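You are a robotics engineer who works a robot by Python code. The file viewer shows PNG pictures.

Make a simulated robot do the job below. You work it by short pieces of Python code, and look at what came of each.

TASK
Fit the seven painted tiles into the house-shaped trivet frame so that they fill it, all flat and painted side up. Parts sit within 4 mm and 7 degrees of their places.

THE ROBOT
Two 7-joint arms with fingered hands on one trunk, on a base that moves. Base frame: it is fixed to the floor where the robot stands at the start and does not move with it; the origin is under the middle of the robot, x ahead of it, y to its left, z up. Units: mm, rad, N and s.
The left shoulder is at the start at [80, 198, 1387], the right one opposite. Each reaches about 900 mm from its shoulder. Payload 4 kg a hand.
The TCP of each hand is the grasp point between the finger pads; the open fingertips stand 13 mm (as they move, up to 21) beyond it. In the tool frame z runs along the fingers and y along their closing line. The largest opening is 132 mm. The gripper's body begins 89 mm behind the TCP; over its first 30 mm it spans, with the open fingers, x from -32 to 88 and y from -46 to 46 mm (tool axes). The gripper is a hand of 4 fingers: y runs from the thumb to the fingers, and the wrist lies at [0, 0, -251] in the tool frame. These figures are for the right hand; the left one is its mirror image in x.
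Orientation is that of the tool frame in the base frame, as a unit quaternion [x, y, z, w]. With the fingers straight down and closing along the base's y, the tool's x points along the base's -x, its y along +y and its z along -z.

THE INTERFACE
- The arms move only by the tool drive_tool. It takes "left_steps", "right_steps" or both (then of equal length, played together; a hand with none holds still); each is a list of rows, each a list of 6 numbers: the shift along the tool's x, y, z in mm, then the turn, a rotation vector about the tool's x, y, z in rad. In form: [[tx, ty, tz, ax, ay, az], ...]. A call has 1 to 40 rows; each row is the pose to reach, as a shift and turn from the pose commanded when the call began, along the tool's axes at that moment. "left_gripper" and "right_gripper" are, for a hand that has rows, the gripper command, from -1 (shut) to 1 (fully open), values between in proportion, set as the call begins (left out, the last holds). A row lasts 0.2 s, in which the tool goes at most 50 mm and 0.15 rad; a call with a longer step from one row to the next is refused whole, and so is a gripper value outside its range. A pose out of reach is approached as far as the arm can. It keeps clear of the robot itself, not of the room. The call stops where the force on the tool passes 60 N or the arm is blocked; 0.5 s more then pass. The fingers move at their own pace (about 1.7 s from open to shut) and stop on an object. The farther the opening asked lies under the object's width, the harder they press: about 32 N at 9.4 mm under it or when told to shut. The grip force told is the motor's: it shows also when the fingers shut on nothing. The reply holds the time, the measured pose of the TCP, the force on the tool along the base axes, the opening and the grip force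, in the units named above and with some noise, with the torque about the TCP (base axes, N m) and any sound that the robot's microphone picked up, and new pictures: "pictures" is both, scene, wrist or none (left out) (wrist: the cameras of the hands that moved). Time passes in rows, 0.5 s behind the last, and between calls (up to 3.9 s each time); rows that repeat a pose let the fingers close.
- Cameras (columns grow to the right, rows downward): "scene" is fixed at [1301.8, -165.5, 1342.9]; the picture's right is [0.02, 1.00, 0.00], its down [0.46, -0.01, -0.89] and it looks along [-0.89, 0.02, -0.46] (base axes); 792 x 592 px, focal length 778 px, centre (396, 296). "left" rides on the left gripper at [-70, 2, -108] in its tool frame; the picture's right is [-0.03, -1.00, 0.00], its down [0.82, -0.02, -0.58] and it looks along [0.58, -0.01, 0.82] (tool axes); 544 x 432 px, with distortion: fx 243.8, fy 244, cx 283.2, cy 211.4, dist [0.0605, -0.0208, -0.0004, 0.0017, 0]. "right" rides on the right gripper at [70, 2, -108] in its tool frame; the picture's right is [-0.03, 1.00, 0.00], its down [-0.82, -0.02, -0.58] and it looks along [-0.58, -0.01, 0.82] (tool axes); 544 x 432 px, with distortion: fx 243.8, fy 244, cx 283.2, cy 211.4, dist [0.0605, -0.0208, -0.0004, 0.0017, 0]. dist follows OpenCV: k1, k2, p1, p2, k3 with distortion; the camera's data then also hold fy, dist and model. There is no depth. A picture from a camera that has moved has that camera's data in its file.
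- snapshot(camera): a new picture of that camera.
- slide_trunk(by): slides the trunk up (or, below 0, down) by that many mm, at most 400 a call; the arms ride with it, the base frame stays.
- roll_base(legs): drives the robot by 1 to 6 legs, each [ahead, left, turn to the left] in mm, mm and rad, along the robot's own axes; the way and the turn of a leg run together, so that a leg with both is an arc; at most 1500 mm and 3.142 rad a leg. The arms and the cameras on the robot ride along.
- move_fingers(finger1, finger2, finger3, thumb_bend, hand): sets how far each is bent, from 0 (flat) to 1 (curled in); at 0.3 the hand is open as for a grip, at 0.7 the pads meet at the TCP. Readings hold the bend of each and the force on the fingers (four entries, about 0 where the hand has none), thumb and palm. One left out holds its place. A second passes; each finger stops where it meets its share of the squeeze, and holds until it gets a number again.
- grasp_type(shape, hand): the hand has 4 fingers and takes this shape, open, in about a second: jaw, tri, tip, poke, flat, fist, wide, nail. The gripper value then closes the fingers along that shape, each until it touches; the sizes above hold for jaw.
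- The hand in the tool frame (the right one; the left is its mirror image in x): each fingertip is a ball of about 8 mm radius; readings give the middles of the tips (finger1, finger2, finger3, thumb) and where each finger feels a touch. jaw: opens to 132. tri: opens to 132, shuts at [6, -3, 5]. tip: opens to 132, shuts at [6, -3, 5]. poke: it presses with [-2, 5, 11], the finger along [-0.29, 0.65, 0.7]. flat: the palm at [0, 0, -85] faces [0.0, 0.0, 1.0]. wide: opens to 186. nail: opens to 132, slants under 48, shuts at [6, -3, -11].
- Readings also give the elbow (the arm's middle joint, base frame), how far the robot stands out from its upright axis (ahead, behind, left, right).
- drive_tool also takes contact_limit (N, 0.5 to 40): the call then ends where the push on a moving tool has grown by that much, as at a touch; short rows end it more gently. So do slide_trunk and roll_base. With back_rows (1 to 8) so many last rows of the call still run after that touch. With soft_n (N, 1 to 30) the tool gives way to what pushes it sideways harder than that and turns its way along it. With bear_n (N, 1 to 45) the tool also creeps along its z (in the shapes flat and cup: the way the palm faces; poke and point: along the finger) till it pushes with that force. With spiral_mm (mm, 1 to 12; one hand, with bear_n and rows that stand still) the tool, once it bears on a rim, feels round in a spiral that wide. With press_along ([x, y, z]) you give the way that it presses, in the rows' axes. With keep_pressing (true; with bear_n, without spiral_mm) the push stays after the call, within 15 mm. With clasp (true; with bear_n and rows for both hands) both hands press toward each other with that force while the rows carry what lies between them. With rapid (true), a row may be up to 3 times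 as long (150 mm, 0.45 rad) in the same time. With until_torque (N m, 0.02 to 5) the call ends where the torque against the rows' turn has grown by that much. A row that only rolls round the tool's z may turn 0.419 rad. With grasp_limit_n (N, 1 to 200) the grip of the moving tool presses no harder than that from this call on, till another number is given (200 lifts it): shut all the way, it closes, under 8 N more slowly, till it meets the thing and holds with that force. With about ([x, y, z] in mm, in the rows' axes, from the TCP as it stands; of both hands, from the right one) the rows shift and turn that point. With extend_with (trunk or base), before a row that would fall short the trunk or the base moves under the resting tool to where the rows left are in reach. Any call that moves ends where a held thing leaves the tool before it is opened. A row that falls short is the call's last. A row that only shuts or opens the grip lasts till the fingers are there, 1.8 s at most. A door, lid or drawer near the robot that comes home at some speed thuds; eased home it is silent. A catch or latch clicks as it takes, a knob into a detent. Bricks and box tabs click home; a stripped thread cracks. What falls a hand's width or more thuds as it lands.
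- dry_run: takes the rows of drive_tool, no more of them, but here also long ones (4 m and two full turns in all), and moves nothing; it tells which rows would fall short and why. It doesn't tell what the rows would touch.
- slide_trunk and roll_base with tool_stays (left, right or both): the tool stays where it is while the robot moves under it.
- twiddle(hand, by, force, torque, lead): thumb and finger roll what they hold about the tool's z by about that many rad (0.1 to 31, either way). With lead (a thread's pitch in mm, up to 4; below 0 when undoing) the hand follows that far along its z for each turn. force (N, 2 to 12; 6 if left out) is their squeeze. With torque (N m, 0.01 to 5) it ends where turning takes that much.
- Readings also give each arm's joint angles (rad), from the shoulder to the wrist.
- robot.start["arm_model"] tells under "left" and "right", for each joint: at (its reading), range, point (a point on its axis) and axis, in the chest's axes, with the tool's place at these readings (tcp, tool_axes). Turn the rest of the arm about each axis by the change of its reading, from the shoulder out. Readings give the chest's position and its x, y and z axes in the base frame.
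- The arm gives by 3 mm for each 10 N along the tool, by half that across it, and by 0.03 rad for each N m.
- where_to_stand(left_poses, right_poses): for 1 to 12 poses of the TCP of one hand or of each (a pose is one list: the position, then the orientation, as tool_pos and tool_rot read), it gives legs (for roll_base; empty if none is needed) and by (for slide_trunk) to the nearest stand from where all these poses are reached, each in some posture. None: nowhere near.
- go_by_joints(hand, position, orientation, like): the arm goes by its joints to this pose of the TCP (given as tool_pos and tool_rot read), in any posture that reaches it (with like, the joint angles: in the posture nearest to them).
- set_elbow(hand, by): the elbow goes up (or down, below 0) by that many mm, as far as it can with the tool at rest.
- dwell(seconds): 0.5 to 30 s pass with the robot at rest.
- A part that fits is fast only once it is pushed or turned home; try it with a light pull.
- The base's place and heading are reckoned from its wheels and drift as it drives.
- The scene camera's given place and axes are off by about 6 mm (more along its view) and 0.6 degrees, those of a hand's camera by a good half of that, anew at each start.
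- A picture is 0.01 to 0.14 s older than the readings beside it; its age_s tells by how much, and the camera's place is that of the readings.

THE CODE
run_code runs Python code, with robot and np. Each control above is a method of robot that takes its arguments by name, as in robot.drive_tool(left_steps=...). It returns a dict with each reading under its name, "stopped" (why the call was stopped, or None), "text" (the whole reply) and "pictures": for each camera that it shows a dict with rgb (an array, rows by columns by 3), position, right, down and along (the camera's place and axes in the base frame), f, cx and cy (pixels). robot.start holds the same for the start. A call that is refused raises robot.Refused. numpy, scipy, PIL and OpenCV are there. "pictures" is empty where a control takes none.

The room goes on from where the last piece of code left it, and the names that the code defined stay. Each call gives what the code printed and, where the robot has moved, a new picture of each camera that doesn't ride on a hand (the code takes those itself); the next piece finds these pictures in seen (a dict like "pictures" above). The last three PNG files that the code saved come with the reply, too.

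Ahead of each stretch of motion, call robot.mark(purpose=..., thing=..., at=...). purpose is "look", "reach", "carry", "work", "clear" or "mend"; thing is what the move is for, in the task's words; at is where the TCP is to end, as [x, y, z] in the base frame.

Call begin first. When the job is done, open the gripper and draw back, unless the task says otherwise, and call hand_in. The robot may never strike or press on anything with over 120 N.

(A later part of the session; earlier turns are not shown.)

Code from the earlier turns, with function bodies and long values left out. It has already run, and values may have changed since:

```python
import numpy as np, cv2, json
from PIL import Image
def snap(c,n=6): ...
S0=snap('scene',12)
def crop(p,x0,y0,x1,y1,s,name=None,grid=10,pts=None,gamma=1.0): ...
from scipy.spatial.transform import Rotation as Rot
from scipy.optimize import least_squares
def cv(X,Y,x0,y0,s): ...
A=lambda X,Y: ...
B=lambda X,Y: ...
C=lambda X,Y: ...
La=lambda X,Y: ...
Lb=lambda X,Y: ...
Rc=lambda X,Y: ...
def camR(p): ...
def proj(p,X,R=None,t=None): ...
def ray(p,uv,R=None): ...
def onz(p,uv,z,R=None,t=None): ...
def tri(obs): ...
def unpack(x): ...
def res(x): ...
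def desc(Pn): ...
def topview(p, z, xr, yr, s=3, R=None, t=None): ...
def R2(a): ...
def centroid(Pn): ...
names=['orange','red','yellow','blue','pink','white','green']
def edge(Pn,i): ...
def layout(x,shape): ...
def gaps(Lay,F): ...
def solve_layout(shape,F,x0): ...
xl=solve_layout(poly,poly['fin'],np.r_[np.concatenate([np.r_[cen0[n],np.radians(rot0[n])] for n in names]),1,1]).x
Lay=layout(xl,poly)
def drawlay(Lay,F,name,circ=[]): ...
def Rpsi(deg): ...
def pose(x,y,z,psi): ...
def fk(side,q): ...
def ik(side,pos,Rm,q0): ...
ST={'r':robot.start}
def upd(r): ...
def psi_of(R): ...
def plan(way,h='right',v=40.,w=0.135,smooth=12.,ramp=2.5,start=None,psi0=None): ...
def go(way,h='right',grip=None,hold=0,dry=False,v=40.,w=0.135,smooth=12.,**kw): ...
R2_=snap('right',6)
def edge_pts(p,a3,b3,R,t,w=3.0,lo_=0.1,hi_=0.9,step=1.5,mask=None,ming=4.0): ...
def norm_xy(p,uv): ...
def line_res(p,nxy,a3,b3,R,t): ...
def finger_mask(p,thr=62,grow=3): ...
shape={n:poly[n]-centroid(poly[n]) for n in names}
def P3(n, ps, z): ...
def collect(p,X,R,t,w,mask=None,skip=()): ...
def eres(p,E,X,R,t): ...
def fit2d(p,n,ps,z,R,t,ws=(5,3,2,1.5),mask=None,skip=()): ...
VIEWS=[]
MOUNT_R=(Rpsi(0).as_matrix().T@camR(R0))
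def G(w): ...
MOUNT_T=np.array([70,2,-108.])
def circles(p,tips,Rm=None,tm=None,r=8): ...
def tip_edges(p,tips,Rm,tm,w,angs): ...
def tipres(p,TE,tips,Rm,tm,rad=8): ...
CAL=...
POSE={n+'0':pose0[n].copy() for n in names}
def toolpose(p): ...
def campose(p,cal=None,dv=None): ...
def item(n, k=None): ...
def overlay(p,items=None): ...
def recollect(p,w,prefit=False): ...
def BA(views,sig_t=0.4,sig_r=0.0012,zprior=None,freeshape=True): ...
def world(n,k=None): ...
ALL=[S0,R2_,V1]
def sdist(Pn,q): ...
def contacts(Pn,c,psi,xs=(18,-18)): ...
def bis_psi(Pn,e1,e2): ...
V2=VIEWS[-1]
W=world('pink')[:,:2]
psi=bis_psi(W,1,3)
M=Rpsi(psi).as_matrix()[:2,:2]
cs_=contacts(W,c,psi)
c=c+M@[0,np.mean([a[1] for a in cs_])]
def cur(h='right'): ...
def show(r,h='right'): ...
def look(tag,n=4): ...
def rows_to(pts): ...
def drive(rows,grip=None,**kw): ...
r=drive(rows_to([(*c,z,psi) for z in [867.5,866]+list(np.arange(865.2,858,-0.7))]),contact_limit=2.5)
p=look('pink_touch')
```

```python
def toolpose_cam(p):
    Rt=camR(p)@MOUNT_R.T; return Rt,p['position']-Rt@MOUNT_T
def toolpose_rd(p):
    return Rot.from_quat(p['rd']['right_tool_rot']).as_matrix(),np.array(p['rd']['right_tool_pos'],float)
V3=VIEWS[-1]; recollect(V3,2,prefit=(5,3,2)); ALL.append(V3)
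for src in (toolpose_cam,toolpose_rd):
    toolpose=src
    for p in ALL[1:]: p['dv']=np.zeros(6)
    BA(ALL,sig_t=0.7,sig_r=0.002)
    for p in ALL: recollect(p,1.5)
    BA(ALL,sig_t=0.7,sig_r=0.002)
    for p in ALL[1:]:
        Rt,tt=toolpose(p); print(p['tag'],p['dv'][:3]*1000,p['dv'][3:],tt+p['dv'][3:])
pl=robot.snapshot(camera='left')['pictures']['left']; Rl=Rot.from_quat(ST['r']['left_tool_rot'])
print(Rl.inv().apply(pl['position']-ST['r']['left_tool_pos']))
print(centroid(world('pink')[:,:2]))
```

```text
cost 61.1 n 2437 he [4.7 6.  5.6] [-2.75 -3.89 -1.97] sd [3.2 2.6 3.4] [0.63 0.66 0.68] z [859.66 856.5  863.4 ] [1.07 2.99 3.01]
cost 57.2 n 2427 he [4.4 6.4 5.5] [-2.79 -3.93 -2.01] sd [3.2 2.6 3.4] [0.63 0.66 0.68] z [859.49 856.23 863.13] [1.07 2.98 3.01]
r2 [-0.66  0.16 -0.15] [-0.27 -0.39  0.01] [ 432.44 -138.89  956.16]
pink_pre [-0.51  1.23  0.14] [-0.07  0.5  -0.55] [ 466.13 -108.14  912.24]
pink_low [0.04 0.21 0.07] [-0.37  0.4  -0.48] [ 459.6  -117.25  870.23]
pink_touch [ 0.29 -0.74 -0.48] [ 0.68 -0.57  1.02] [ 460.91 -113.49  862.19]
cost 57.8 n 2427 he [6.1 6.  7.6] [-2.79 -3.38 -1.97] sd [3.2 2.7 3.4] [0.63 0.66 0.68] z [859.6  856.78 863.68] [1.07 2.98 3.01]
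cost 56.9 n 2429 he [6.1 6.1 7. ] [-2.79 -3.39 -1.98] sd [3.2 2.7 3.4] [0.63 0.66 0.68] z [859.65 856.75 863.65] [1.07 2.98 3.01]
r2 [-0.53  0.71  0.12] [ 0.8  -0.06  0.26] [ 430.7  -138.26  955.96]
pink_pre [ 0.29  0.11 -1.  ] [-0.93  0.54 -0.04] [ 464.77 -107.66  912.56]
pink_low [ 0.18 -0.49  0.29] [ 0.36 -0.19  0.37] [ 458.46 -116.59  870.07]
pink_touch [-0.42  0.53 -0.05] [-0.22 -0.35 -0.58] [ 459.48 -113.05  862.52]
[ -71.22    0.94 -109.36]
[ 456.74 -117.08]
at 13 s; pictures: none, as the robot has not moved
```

```python
def toolpose(p):
    Ra,ta=toolpose_cam(p); Rb,tb=toolpose_rd(p)
    return Rot.from_matrix([Ra,Rb]).mean().as_matrix(),0.5*(ta+tb)
for p in ALL[1:]: p['dv']=np.zeros(6)
BA(ALL,sig_t=0.6,sig_r=0.002)
R,t=campose(S0)
def edge_depth(p,X,i,h0,w=2):
    R,t=campose(p); a,b=X[i],X[(i+1)%len(X)]; dz=np.array([0,0,1.])
    uv,f=edge_pts(p,a-h0*dz,b-h0*dz,R,t,w); nx=norm_xy(p,uv)
    return least_squares(lambda h:line_res(p,nx,a-h[0]*dz,b-h[0]*dz,R,t),[h0],loss='soft_l1',f_scale=0.3).x[0]
for n,i in [('green',2),('yellow',2),('blue',2),('white',2),('white',3),('orange',1),('red',3),('pink',2),('pink',3)]:
    print(n,i,round(edge_depth(S0,world(n),i,10.5),2))
for i in (0,1,2): print('rim',i,edge_depth(S0,world('fin'),i,4.2,1.2))
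print('out',edge_depth(S0,world('fout'),4,15))
for n,i in [('green',0),('yellow',3),('yellow',0),('orange',0)]: print('hand',n,round(edge_depth(R2_,world(n),i,10.5,1.5),2))
print(S0['rgb'][462:480,455].round(), S0['rgb'][388:400,180].round())
```

```text
cost 54.8 n 2429 he [5.1 6.3 5.9] [-2.84 -3.68 -1.97] sd [3.1 2.6 3.4] [0.62 0.65 0.68] z [859.61 856.5  863.4 ] [1.03 2.95 2.98]
green 2 11.03
yellow 2 11.01
blue 2 10.87
white 2 11.11
white 3 10.92
orange 1 11.01
red 3 10.83
pink 2 11.01
pink 3 11.16
rim 0 4.647371453288023
rim 1 4.491297076229734
rim 2 4.4505256009772705
out 16.326103617888492
hand green 10.91
hand yellow 10.99
hand yellow 12.6
hand orange 7.62
[[255. 255. 255.]
 [197. 245. 206.]
 [ 74. 147.  92.]
 [ 85. 169. 107.]
 [100. 169. 113.]
 [ 56. 100.  56.]
 [ 43.  67.  32.]
 [ 49.  66.  35.]
 [ 50.  67.  36.]
 [ 48.  65.  35.]
 [ 48.  64.  34.]
 [ 48.  62.  33.]
 [ 44.  56.  28.]
 [ 39.  43.  15.]
 [101.  91.  59.]
 [161. 138. 100.]
 [152. 124.  82.]
 [154. 124.  80.]] [[175. 146. 131.]
 [169. 142. 128.]
 [171. 144. 130.]
 [190. 163. 149.]
 [ 99.  73.  58.]
 [ 44.  19.   4.]
 [ 48.  25.  10.]
 [ 43.  18.   4.]
 [112.  86.  71.]
 [111.  82.  68.]
 [118.  89.  75.]
 [127.  98.  84.]]
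at 13 s; pictures: none, as the robot has not moved
```

```python
def meas():
    p=robot.snapshot(camera='right')['pictures']['right']; p['rd']=ST['r']; Rt,tt=toolpose(p); return tt,Rot.from_matrix(Rt)
CMD=list(meas()); CMD[0][2]=862.7
ST['psi_right']=33.1
def cur(h='right'): return CMD[0].copy(),CMD[1]
def show(r,h='right'):
    p,R=meas(); M=R.as_matrix()
    print('t',r['time'],'stop',r['stopped'],'\n  pos',p,'cmd',CMD[0],'read',r[h+'_tool_pos'],'psi %.2f'%psi_of(R),'tilt',(M[:2,2]*1000).round(1),'F',r[h+'_contact_force'],'w',r[h+'_width'],'g',r[h+'_gripper_force'],'q7',r[h+'_joint angles'][6],'chestz',r['chest position'][2],'\n  tips',r['right_fingertips'],r['right_bend'],r['right_finger forces'])
    for l in r['text'].split('\n'):
        if any(k in l for k in('sound','heard','right_touch','short','left the')): print('  ',l)
def drive(rows,grip=None,**kw):
    a=dict(right_steps=rows)
    if grip is not None: a['right_gripper']=float(grip)
    p0,R0_=cur(); z0=np.array(ST['r']['right_tool_pos'])
    r=upd(robot.drive_tool(**a,**kw))
    if r['stopped'] is None:
        CMD[0]=p0+R0_.apply(rows[-1][:3]); CMD[1]=R0_*Rot.from_rotvec(rows[-1][3:])
    else:
        # on the rows' line, as far as the tool got
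        pm,_=meas(); Pw=np.array([p0]+[p0+R0_.apply(q[:3]) for q in rows]); best=(1e9,)
        for i in range(len(Pw)-1):
            d=Pw[i+1]-Pw[i]; u=np.clip((pm-Pw[i])@d/max(d@d,1e-9),0,1); q=Pw[i]+u*d
            if np.linalg.norm(q-pm)<best[0]: best=(np.linalg.norm(q-pm),q,i)
        CMD[0]=best[1]; CMD[1]=R0_*Rot.from_rotvec(rows[best[2]][3:])
    ps=psi_of(CMD[1]); show(r); return r
def go(way,grip=None,hold=0,dry=False,v=40.,w=0.135,smooth=12.,**kw):
    rows,Q=plan(way,'right',v,w,smooth); rows+=[rows[-1]]*hold
    if dry:
        t=robot.dry_run(right_steps=rows)['text']; print(len(rows),t.split('\n')[0]); return t
    r=drive(rows,grip,**kw); ST['psi_right']=way[-1][3]; return r
W=world('pink')[:,:2]; psi=bis_psi(W,1,3); M=Rpsi(psi).as_matrix()[:2,:2]; c=centroid(W)+M@[-4,0.5]; print(c,psi)
robot.mark(purpose='reach',thing='pink tile',at=[*c,864])
r=drive(rows_to([(*c,864.0,psi)]))
r=drive([[0]*6],grip=-1,grasp_limit_n=8)
p=look('pink_held'); p['items']=[item(n) for n in ['pink','orange']]
crop(p,130,40,460,330,3,'a.png',pts=overlay(p))
```

```text
[ 460.51 -114.85] 33.12515524009805
t 14.4 stop None 
  pos [ 460.28 -115.69  864.46] cmd [ 460.51 -114.85  864.  ] read [460.5, -115.3, 864.1] psi 33.04 tilt [-4.3 -0.1] F [0.1, -0.1, 0.0] w 61.7 g 0.0 q7 0.042 chestz 1304.3 
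  tips [[18.3, 39.1, 5.2], [-18.8, 39.2, 5.1], [-18.2, -39.4, 4.8], [18.3, -39.9, 4.8]] [0.51, 0.51, 0.51, 0.51] [0.0, 0.0, 0.0, 0.1, 0.1, 0.0]
t 15.7 stop None 
  pos [ 460.21 -115.63  864.5 ] cmd [ 460.51 -114.85  864.  ] read [460.4, -115.2, 864.1] psi 33.05 tilt [-4.4 -0.1] F [-0.4, -0.2, 0.9] w 41.1 g 0.5 q7 0.042 chestz 1304.3 
  tips [[17.5, 30.5, 5.8], [-17.6, 25.2, 5.1], [-18.7, -23.5, 5.2], [17.6, -29.9, 4.9]] [0.56, 0.6, 0.6, 0.56] [0.2, 0.7, 0.7, 0.0, 0.3, 0.0]
   right_touch: [-, [-17.2, 18.3, 5.9], [-16.8, -17.6, 5.0], -]
at 16 s; pictures: scene, a.png
```

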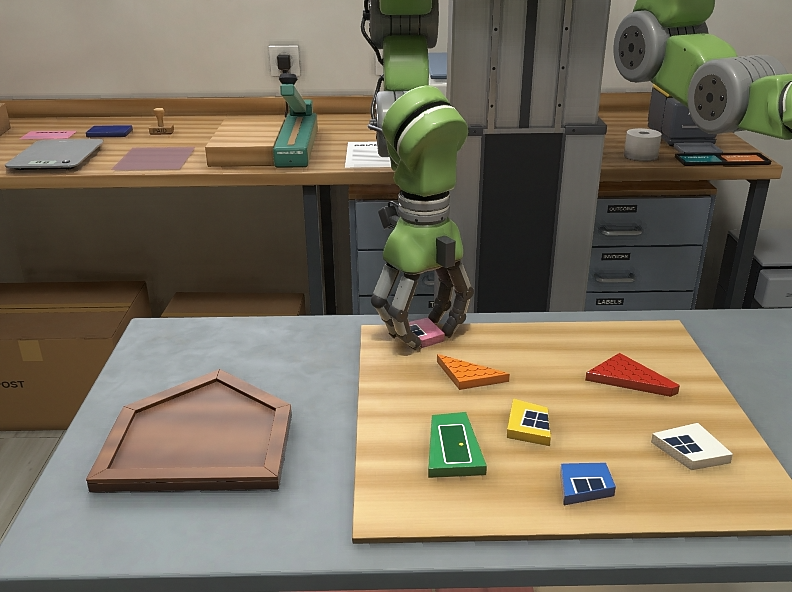

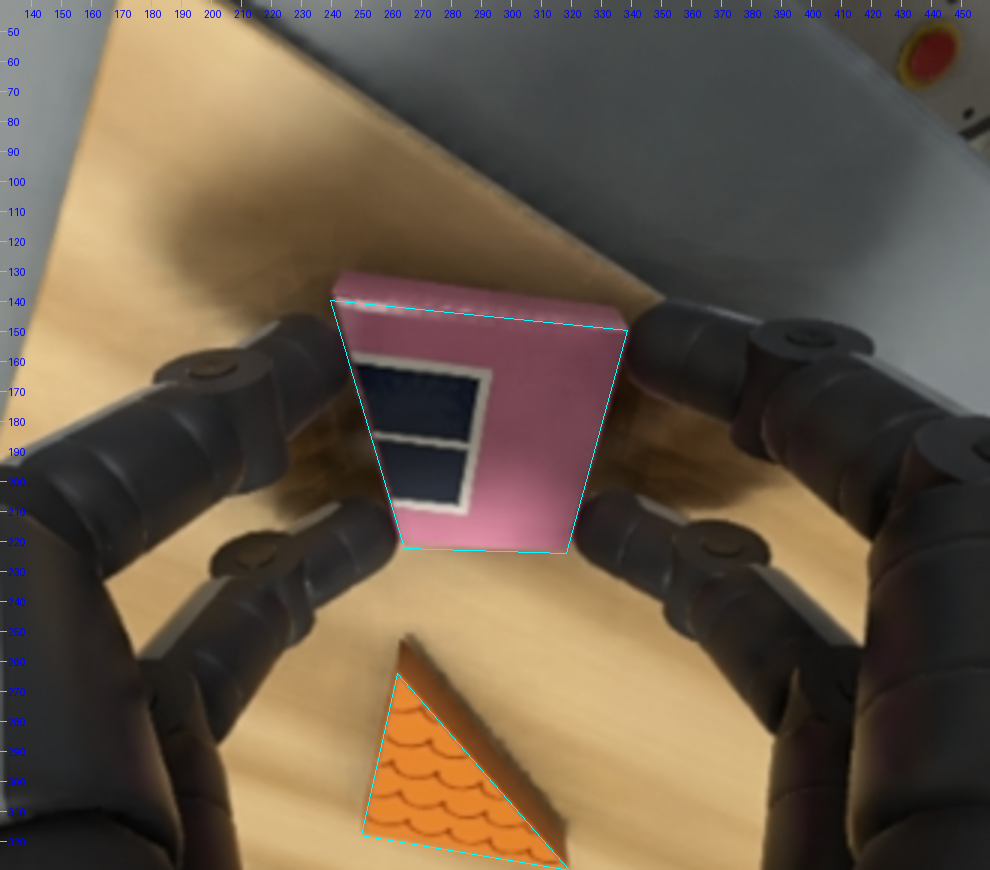

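```python
r=upd(robot.dwell(seconds=0.5)); show(r)
p=look('pink_held2'); p['items']=[item(n) for n in ['pink','orange']]
def relayout():
    global xl,Lay
    sh={n:shape[n] for n in names}
    xl=solve_layout(sh,world('fin')[:,:2],xl).x; Lay=layout(xl,sh); return xl[21:]
print(relayout()); print(xl[:21].reshape(7,3))
def target(n):
    i=names.index(n); th=xl[3*i+2]
    return np.r_[xl[3*i:3*i+2]-R2(th)@centroid(shape[n]),th]
def tool_for(n,pose_now,pose_goal,c,psi):
    d=pose_goal[2]-pose_now[2]
    return pose_goal[:2]+R2(d)@(np.array(c[:2])-pose_now[:2]),psi+np.degrees(d)
cg,pg=tool_for('pink',POSE['pink0'],target('pink'),c,psi); print(cg,pg)
go([(*c,900,psi),(*cg,905,pg)],dry=True)
crop(p,130,40,460,330,3,'a.png',pts=overlay(p))
```

```text
t 16.2 stop None 
  pos [ 460.12 -115.34  864.15] cmd [ 460.51 -114.85  864.  ] read [460.3, -114.9, 863.8] psi 33.05 tilt [-4.3 -0.2] F [0.1, -1.2, -0.3] w 39.1 g 7.8 q7 0.044 chestz 1304.3 
  tips [[17.8, 28.6, 5.5], [-18.7, 23.2, 4.9], [-18.4, -22.8, 5.8], [18.7, -27.6, 4.4]] [0.57, 0.61, 0.61, 0.57] [5.2, 5.6, 5.6, 0.0, 5.2, 0.0]
   right_touch: [[19.6, 23.3, 4.5], [-16.6, 16.9, 4.9], [-17.6, -16.8, 5.6], [19.4, -22.3, 4.7]]
[0.55 2.01]
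[[ 600.6  -326.13   -0.17]
 [ 604.97 -379.99   -2.1 ]
 [ 650.86 -403.41   -1.24]
 [ 692.9  -404.83    3.13]
 [ 693.25 -302.08   -2.  ]
 [ 646.69 -306.45    1.35]
 [ 673.34 -354.49   -0.05]]
[ 694.33 -305.97] -81.64129866767145
19 every row is in reach
at 16 s; pictures: scene, a.png
```

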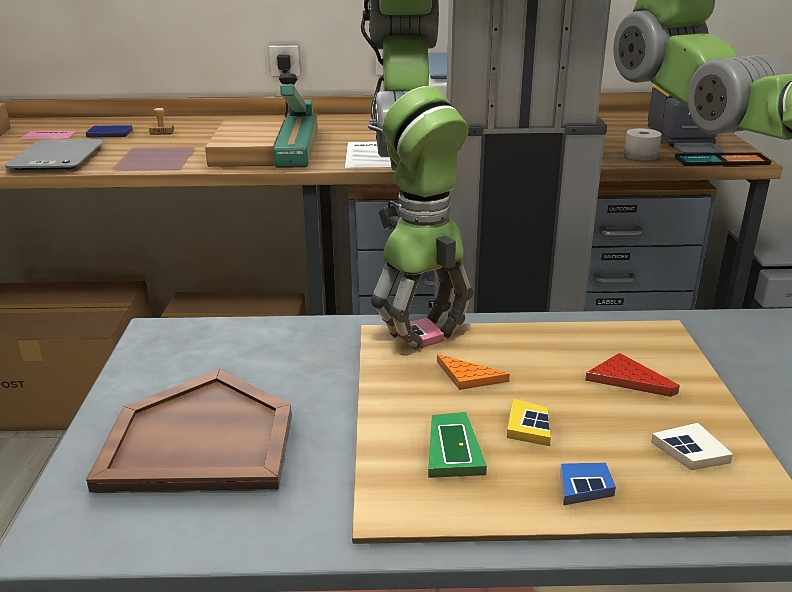

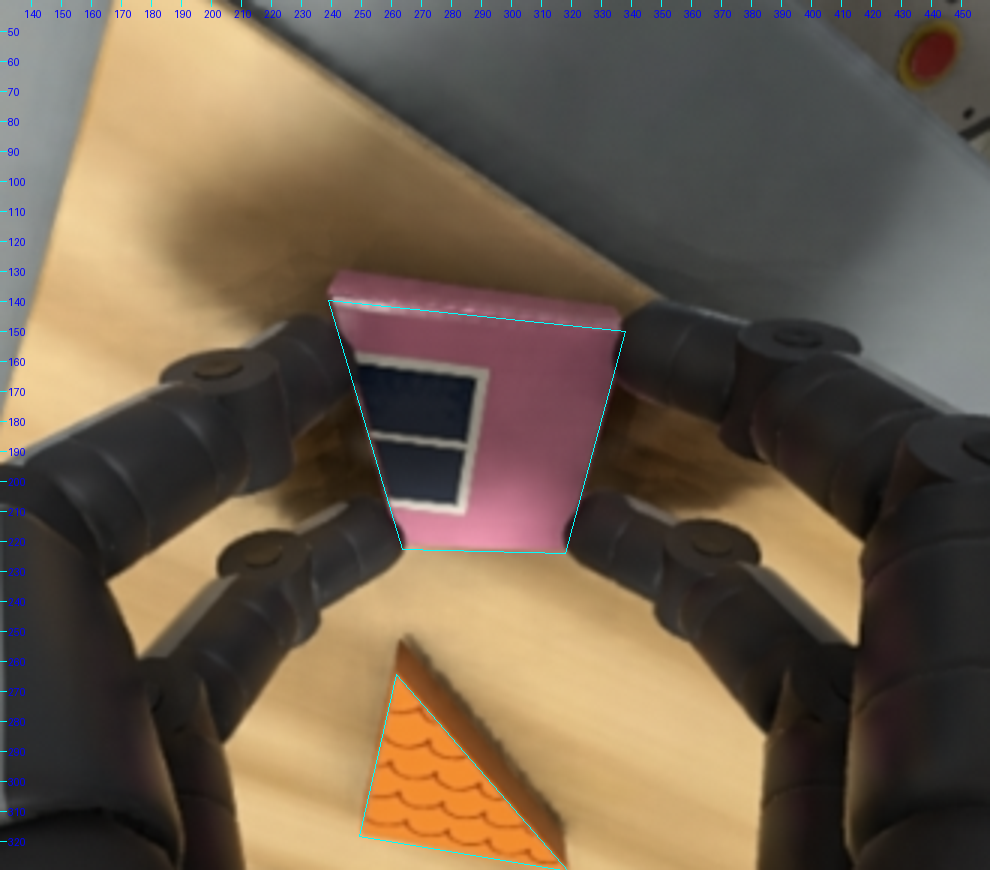

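```python
V_held=p
robot.mark(purpose='carry',thing='pink tile',at=[*cg,871])
r=go([(*c,895,psi),(*(0.5*(c+cg)),908,0.5*(psi+pg)),(*cg,893,pg)],hold=0)
p=look('pink_over'); p['items']=[item('fin'),item('fout')]
crop(p,0,0,544,380,2,'a.png',pts=overlay(p),grid=50)
```

```text
t 20.6 stop None 
  pos [ 693.84 -306.78  892.51] cmd [ 694.33 -305.97  893.  ] read [693.7, -307.2, 892.4] psi -81.51 tilt [-5.2  0. ] F [0.1, 0.0, -0.1] w 37.6 g 8.1 q7 1.717 chestz 1307.0 
  tips [[17.8, 28.1, 4.9], [-18.5, 22.5, 4.9], [-17.2, -21.7, 5.1], [18.0, -26.7, 5.5]] [0.58, 0.61, 0.62, 0.57] [5.8, 5.9, 5.7, 0.0, 6.1, 0.1]
   right_touch: [[19.4, 23.0, 7.4], [-17.4, 17.1, 5.0], [-16.6, -17.1, 5.3], [19.0, -21.7, 6.9]]
at 21 s; pictures: scene, a.png
```

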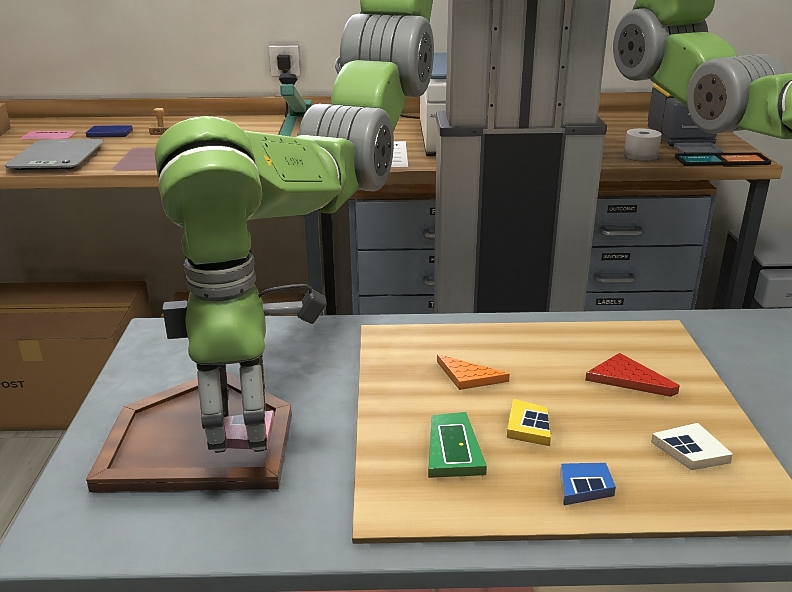

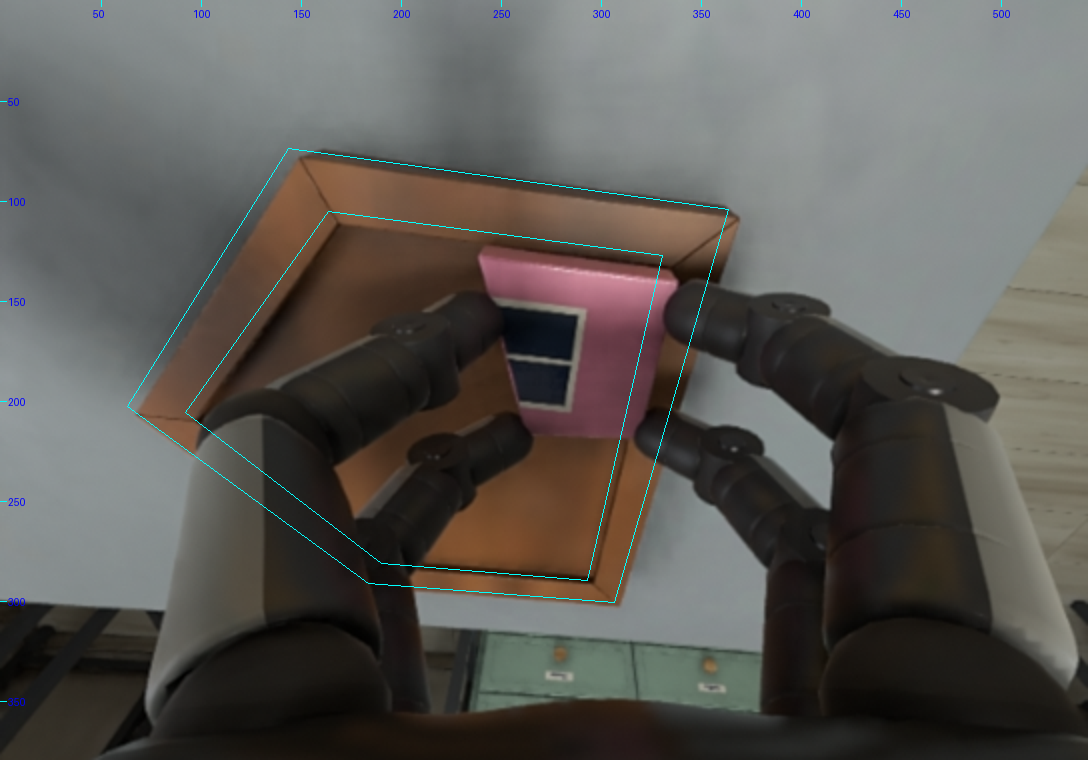

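```python
V4=p
def polymask(p,uv,grow=4):
    m=np.zeros(p['rgb'].shape[:2],np.uint8); cv2.fillPoly(m,[cv2.convexHull(np.round(uv).astype(np.int32))],1)
    return cv2.dilate(m,np.ones((2*grow+1,2*grow+1),np.uint8))>0
def X6(n,x):
    Q=np.c_[shape[n],np.zeros(len(shape[n]))]
    return (Rot.from_rotvec([x[4],x[5],0])*Rot.from_euler('z',x[2])).apply(Q)+[x[0],x[1],x[3]]
def fit6(p,n,x0,ws=(3,2,1.5),mask=None,sz=2.0,st=0.05,skip=()):
    R,t=campose(p); x=np.array(x0,float)
    for w in ws:
        E=collect(p,X6(n,x),R,t,w,mask,skip)
        s_=least_squares(lambda y:np.r_[eres(p,E,X6(n,y),R,t)*0.5,0.3*(y[3]-x0[3])/sz,0.3*y[4:]/st],x,loss='soft_l1',f_scale=0.2,x_scale=[1,1,.03,1,.03,.03]); x=s_.x
    return x,E,np.median(np.abs(s_.fun))*2
def pnp(p,n,uv,x0):
    R,t=campose(p)
    return least_squares(lambda y:np.r_[(proj(p,X6(n,y),R,t)-uv).ravel(),(y[3]-x0[3])/2,y[4:]/0.1],x0).x
crop(V4,200,100,380,250,7,'a.png',gamma=0.7)
crop(V_held,200,100,380,250,7,'b.png',gamma=0.7)
S2=snap('scene',4); crop(S2,170,380,310,500,8,'c.png',gamma=0.8)
```

```text
at 21 s; pictures: a.png, b.png, c.png
```

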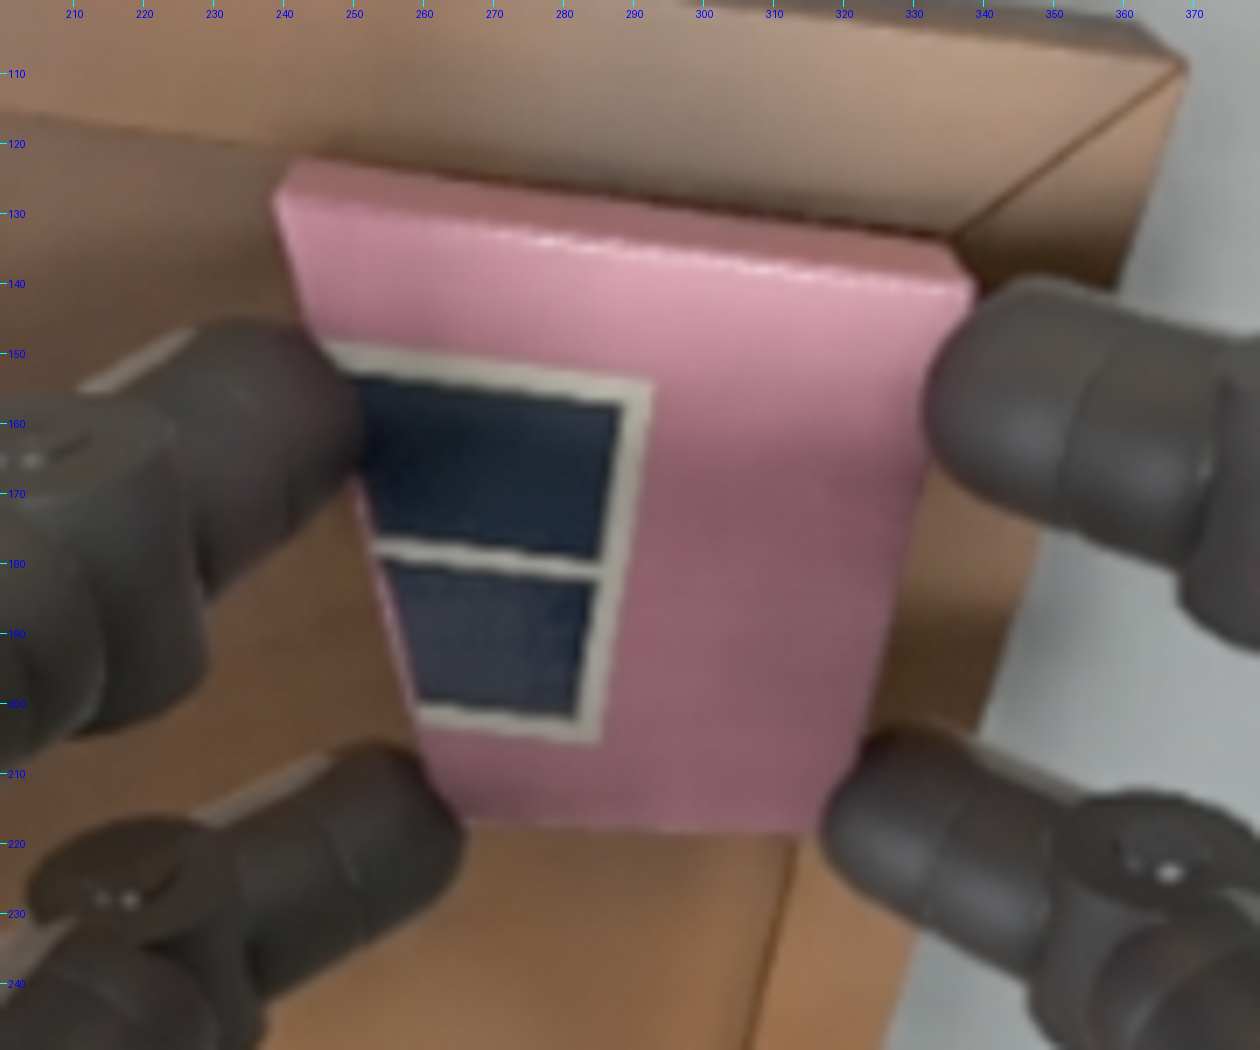

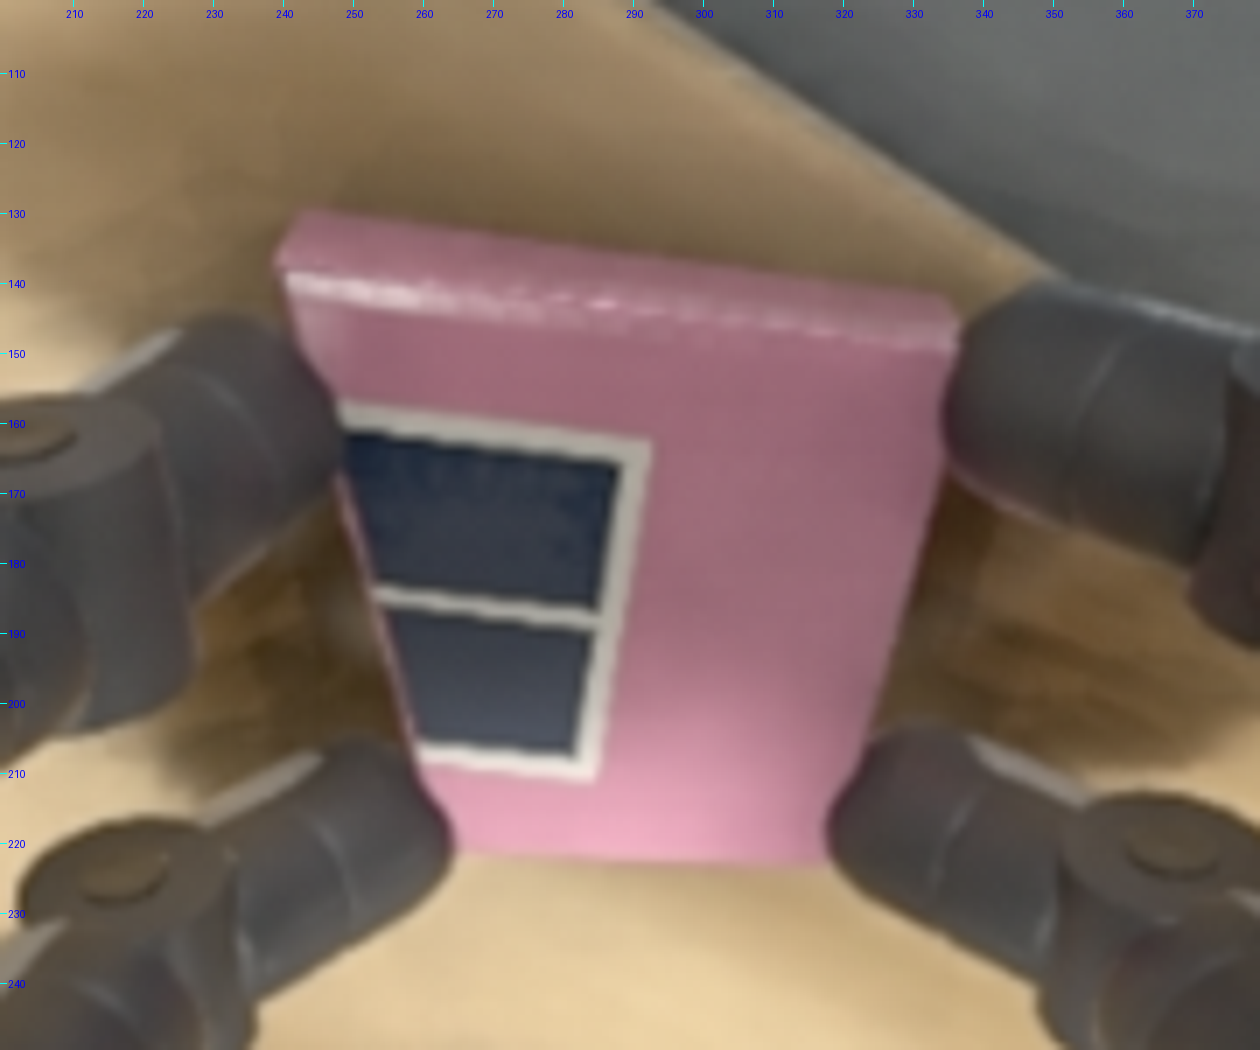

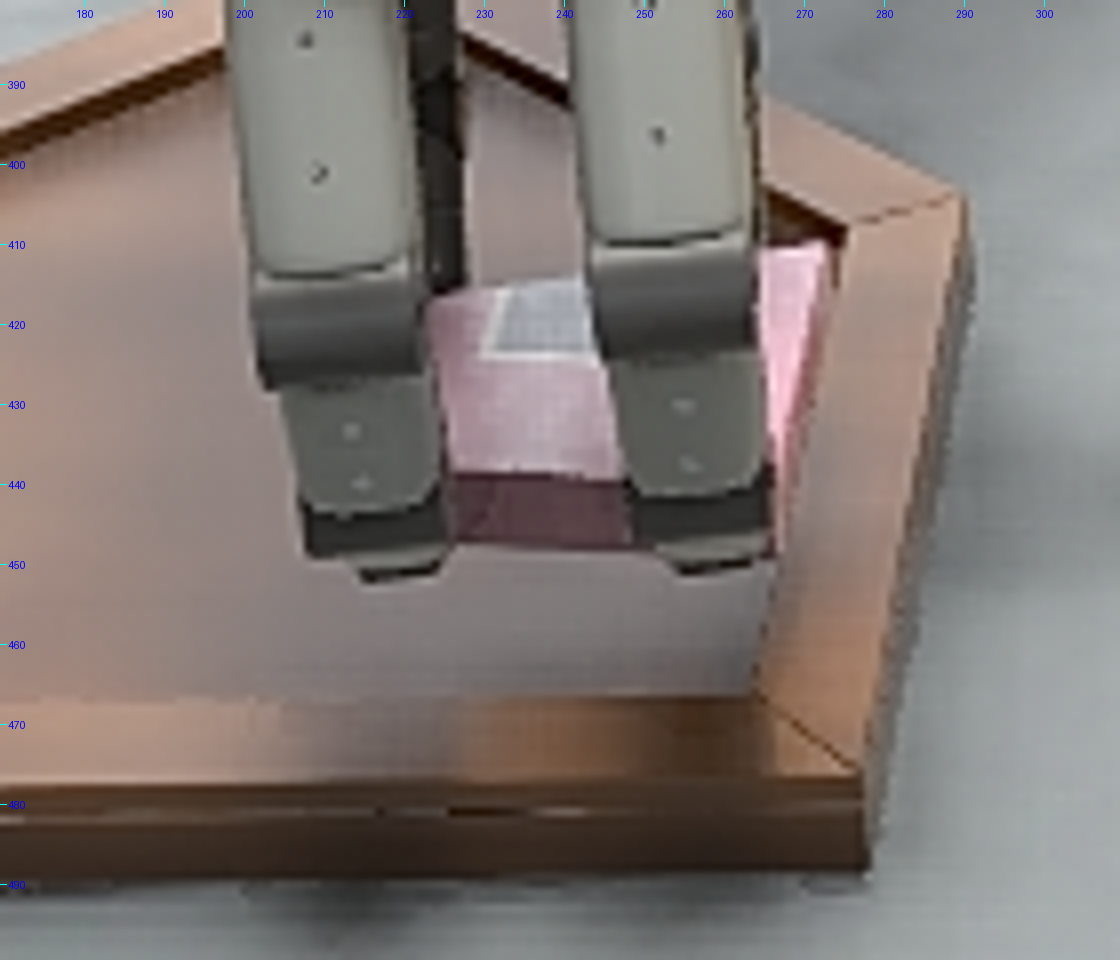

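```python
def intool(p,X):
    R,t=campose(p); he=CAL['he']
    return ((X-t)@R)@(Rot.from_rotvec(he[:3]).as_matrix()@MOUNT_R).T+MOUNT_T+he[3:]
cvv=lambda X,Y:cv(X,Y,200,100,7)
xh,E,e=fit6(V_held,'pink',np.r_[POSE['pink0'],CAL['zt'],0,0],mask=finger_mask(V_held,45,2)); print(xh,e); print(intool(V_held,X6('pink',xh)))
x0=np.r_[target('pink')[:2]+[0,3],target('pink')[2],888.5,0,0]
x0=pnp(V4,'pink',np.array([cvv(274,197),cvv(978,291),cvv(842,833),cvv(446,820)]),x0)
x4,E,e=fit6(V4,'pink',x0,mask=finger_mask(V4,45,2)); print(x0,x4,e); print(intool(V4,X6('pink',x4)))
tm_=polymask(V4,proj(V4,np.r_[X6('pink',x4),X6('pink',x4)-[0,0,11]],*campose(V4)),3)
V4['mask']=finger_mask(V4,55,4)|tm_
R,t=campose(V4)
cvf=lambda X,Y:cv(X,Y,0,0,2)
man=[('fout',4,cvf(739,218)),('fout',3,cvf(299,157)),('fout',2,cvf(134,414)),('fout',0,cvf(618,606)),('fin',3,cvf(338,223)),('fin',0,cvf(594,582))]
sf=least_squares(lambda x:np.concatenate([proj(V4,P3(n,x[:3],x[3])[i],R,t)[0]-uv for n,i,uv in man]),np.r_[POSE['frame0'],CAL['zf']]); print(sf.x-np.r_[POSE['frame0'],0],sf.fun)
ov=[proj(V4,P3(n,sf.x[:3],sf.x[3]),R,t) for n in('fin','fout')]+[proj(V4,X6('pink',x4),R,t)]
crop(V4,50,60,390,320,4,'a.png',pts=ov,gamma=0.7)
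Image.fromarray((V4['rgb']*(1-0.6*V4['mask'][...,None])).astype(np.uint8)).save('b.png')
```

```text
[ 456.11 -117.24   -0.02  860.61   -0.02    0.03] 0.22945315968233937
[[ 30.27 -23.44   2.66]
 [ 22.71  23.86   3.11]
 [-22.4   15.46   4.46]
 [-19.53 -16.55   4.22]]
[ 693.38 -298.46   -2.    888.04   -0.03   -0.03] [ 693.31 -299.16   -1.99  886.37   -0.07   -0.07] 0.34089223132643554
[[ 32.57 -24.11   9.75]
 [ 26.69  23.31   6.33]
 [-18.56  16.28   3.  ]
 [-16.81 -15.75   5.12]]
[  2.79  -1.67   0.   857.63] [-0.7  -0.1  -0.01  0.37  0.7  -0.36  0.86  0.57  0.1  -1.23 -0.74  1.47]
at 21 s; pictures: a.png, b.png
```

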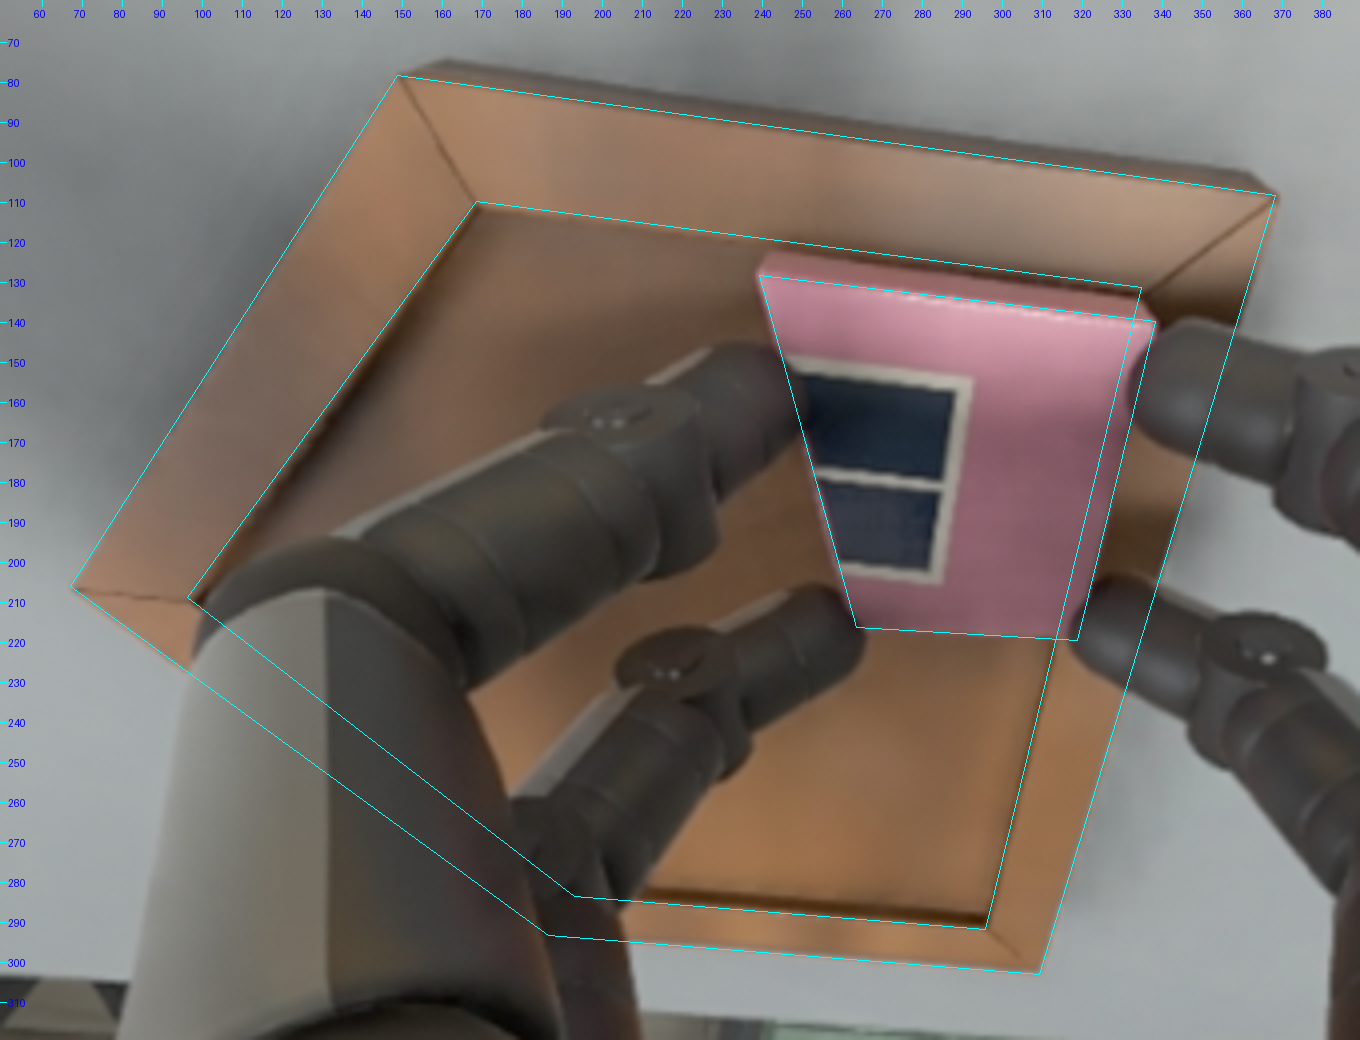

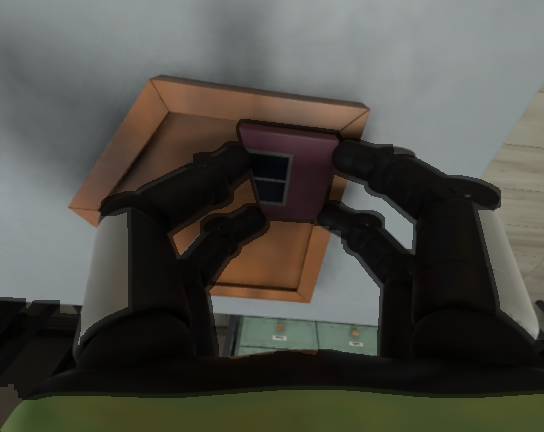

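```python
def hullmask(p,polys):
    m=np.zeros(p['rgb'].shape[:2],np.uint8)
    for q in polys: cv2.fillPoly(m,[np.array(q,np.int32)],1)
    return m>0
BODY=hullmask(V4,[[(60,432),(72,340),(92,215),(120,195),(165,200),(190,340),(380,340),(415,200),(450,175),(505,190),(544,330),(544,432)]])
V4['mask']|=BODY
R,t=campose(V4); V4['E']=[collect(V4,P3(n,sf.x[:3],sf.x[3]),R,t,2.5,V4['mask']) for n in('fin','fout')]
V_held['items']=[item('orange')]; recollect(V_held,2,prefit=(3,2))
ALL+=[V_held,V4]
BA(ALL,sig_t=0.6,sig_r=0.002,zprior=(860.4,0.5))
for p in ALL: recollect(p,1.5)
BA(ALL,sig_t=0.6,sig_r=0.002,zprior=(860.4,0.5))
for p in ALL[1:]: print(p['tag'],p['dv'][:3]*1000,p['dv'][3:])
for n in('fin','fout'): print(world(n)[:,:2].round(1).tolist(),desc(shape[n]))
# joint fit of the held tile
R,t=campose(V4); Rs,ts=campose(S0)
cs2=lambda X,Y:cv(X,Y,170,380,8)
sl=[(1,[cs2(460,472),cs2(540,475),cs2(615,480)]),(3,[cs2(440,297),cs2(570,277),cs2(770,245),cs2(815,240)]),(0,[cs2(820,260),cs2(785,420)])]
def fitboth(x):
    return np.r_[eres(V4,E4,X6('pink',x),R,t)*0.4,np.concatenate([line_res(S0,norm_xy(S0,np.array(uv)),X6('pink',x)[i],X6('pink',x)[(i+1)%4],Rs,ts) for i,uv in sl])*0.6]
x4,E4,e=fit6(V4,'pink',x4,mask=finger_mask(V4,45,2))
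s_=least_squares(fitboth,x4,loss='soft_l1',f_scale=0.2); print(x4,s_.x.round(3).tolist(),s_.fun[-9:]); x4=s_.x
print(X6('pink',x4),intool(V4,X6('pink',x4)))
print(relayout(),target('pink'))
crop(V4,50,60,390,320,4,'a.png',pts=overlay(V4)+[proj(V4,X6('pink',x4),R,t)]+[[q] for E in V4['E'] for e in E for q in e[1][::2]],gamma=0.7)
crop(S2,170,380,310,500,8,'c.png',gamma=0.8,pts=[proj(S0,X6('pink',x4),Rs,ts)])
```

```text
cost 63.2 n 3076 he [4.7 3.9 8.2] [-1.99 -3.8  -2.38] sd [2.5 2.  2.8] [0.44 0.59 0.55] z [860.21 858.79 865.69] [0.43 0.99 1.07]
cost 62.0 n 3080 he [4.6 3.8 8.3] [-2.01 -3.8  -2.39] sd [2.5 2.  2.8] [0.44 0.59 0.55] z [860.18 858.8  865.7 ] [0.43 0.99 1.07]
r2 [-0.83  0.41 -0.06] [ 0.12 -0.44  0.12]
pink_pre [-0.21  0.92 -0.64] [-0.6   0.37 -0.18]
pink_low [-0.01 -0.02  0.31] [ 0.09  0.17 -0.15]
pink_touch [-0.18  0.04 -0.19] [ 0.28 -0.42  0.17]
pink_held2 [ 0.08 -0.22 -0.17] [0.18 0.   0.21]
pink_over [-0.62 -0.33 -0.19] [-0.12  0.31  0.14]
[[716.8, -430.4], [622.0, -430.1], [561.7, -355.0], [622.1, -280.6], [717.1, -280.3]] len [ 94.77  96.27  95.86  95.03 150.06] dir [179.8  128.79  50.96   0.13 -90.12] ang [ 89.92 129.   102.17 129.17  89.74] area -18725
[[731.5, -445.4], [615.0, -445.2], [542.4, -355.1], [614.8, -265.8], [732.4, -266.3]] len [116.44 115.71 114.94 117.61 179.14] dir [179.89 128.89  50.99  -0.22 -90.28] ang [ 90.17 129.   102.1  128.79  89.94] area -27480
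[ 693.12 -299.03   -1.98  886.69   -0.08   -0.09] [693.324, -298.768, -2.003, 887.343, -0.075, -0.007] [-0.07  0.04 -0.02 -0.36 -0.6  -1.05 -0.99  0.07  0.32]
[[ 665.02 -276.74  885.47]
 [ 712.91 -276.39  885.8 ]
 [ 712.15 -322.21  889.25]
 [ 680.08 -324.69  889.2 ]] [[ 33.63 -23.97   7.31]
 [ 26.92  23.45   6.74]
 [-18.29  15.93   3.32]
 [-16.02 -16.16   3.53]]
[0.16 2.12] [ 697.64 -302.94   -2.  ]
at 21 s; pictures: a.png, c.png
```

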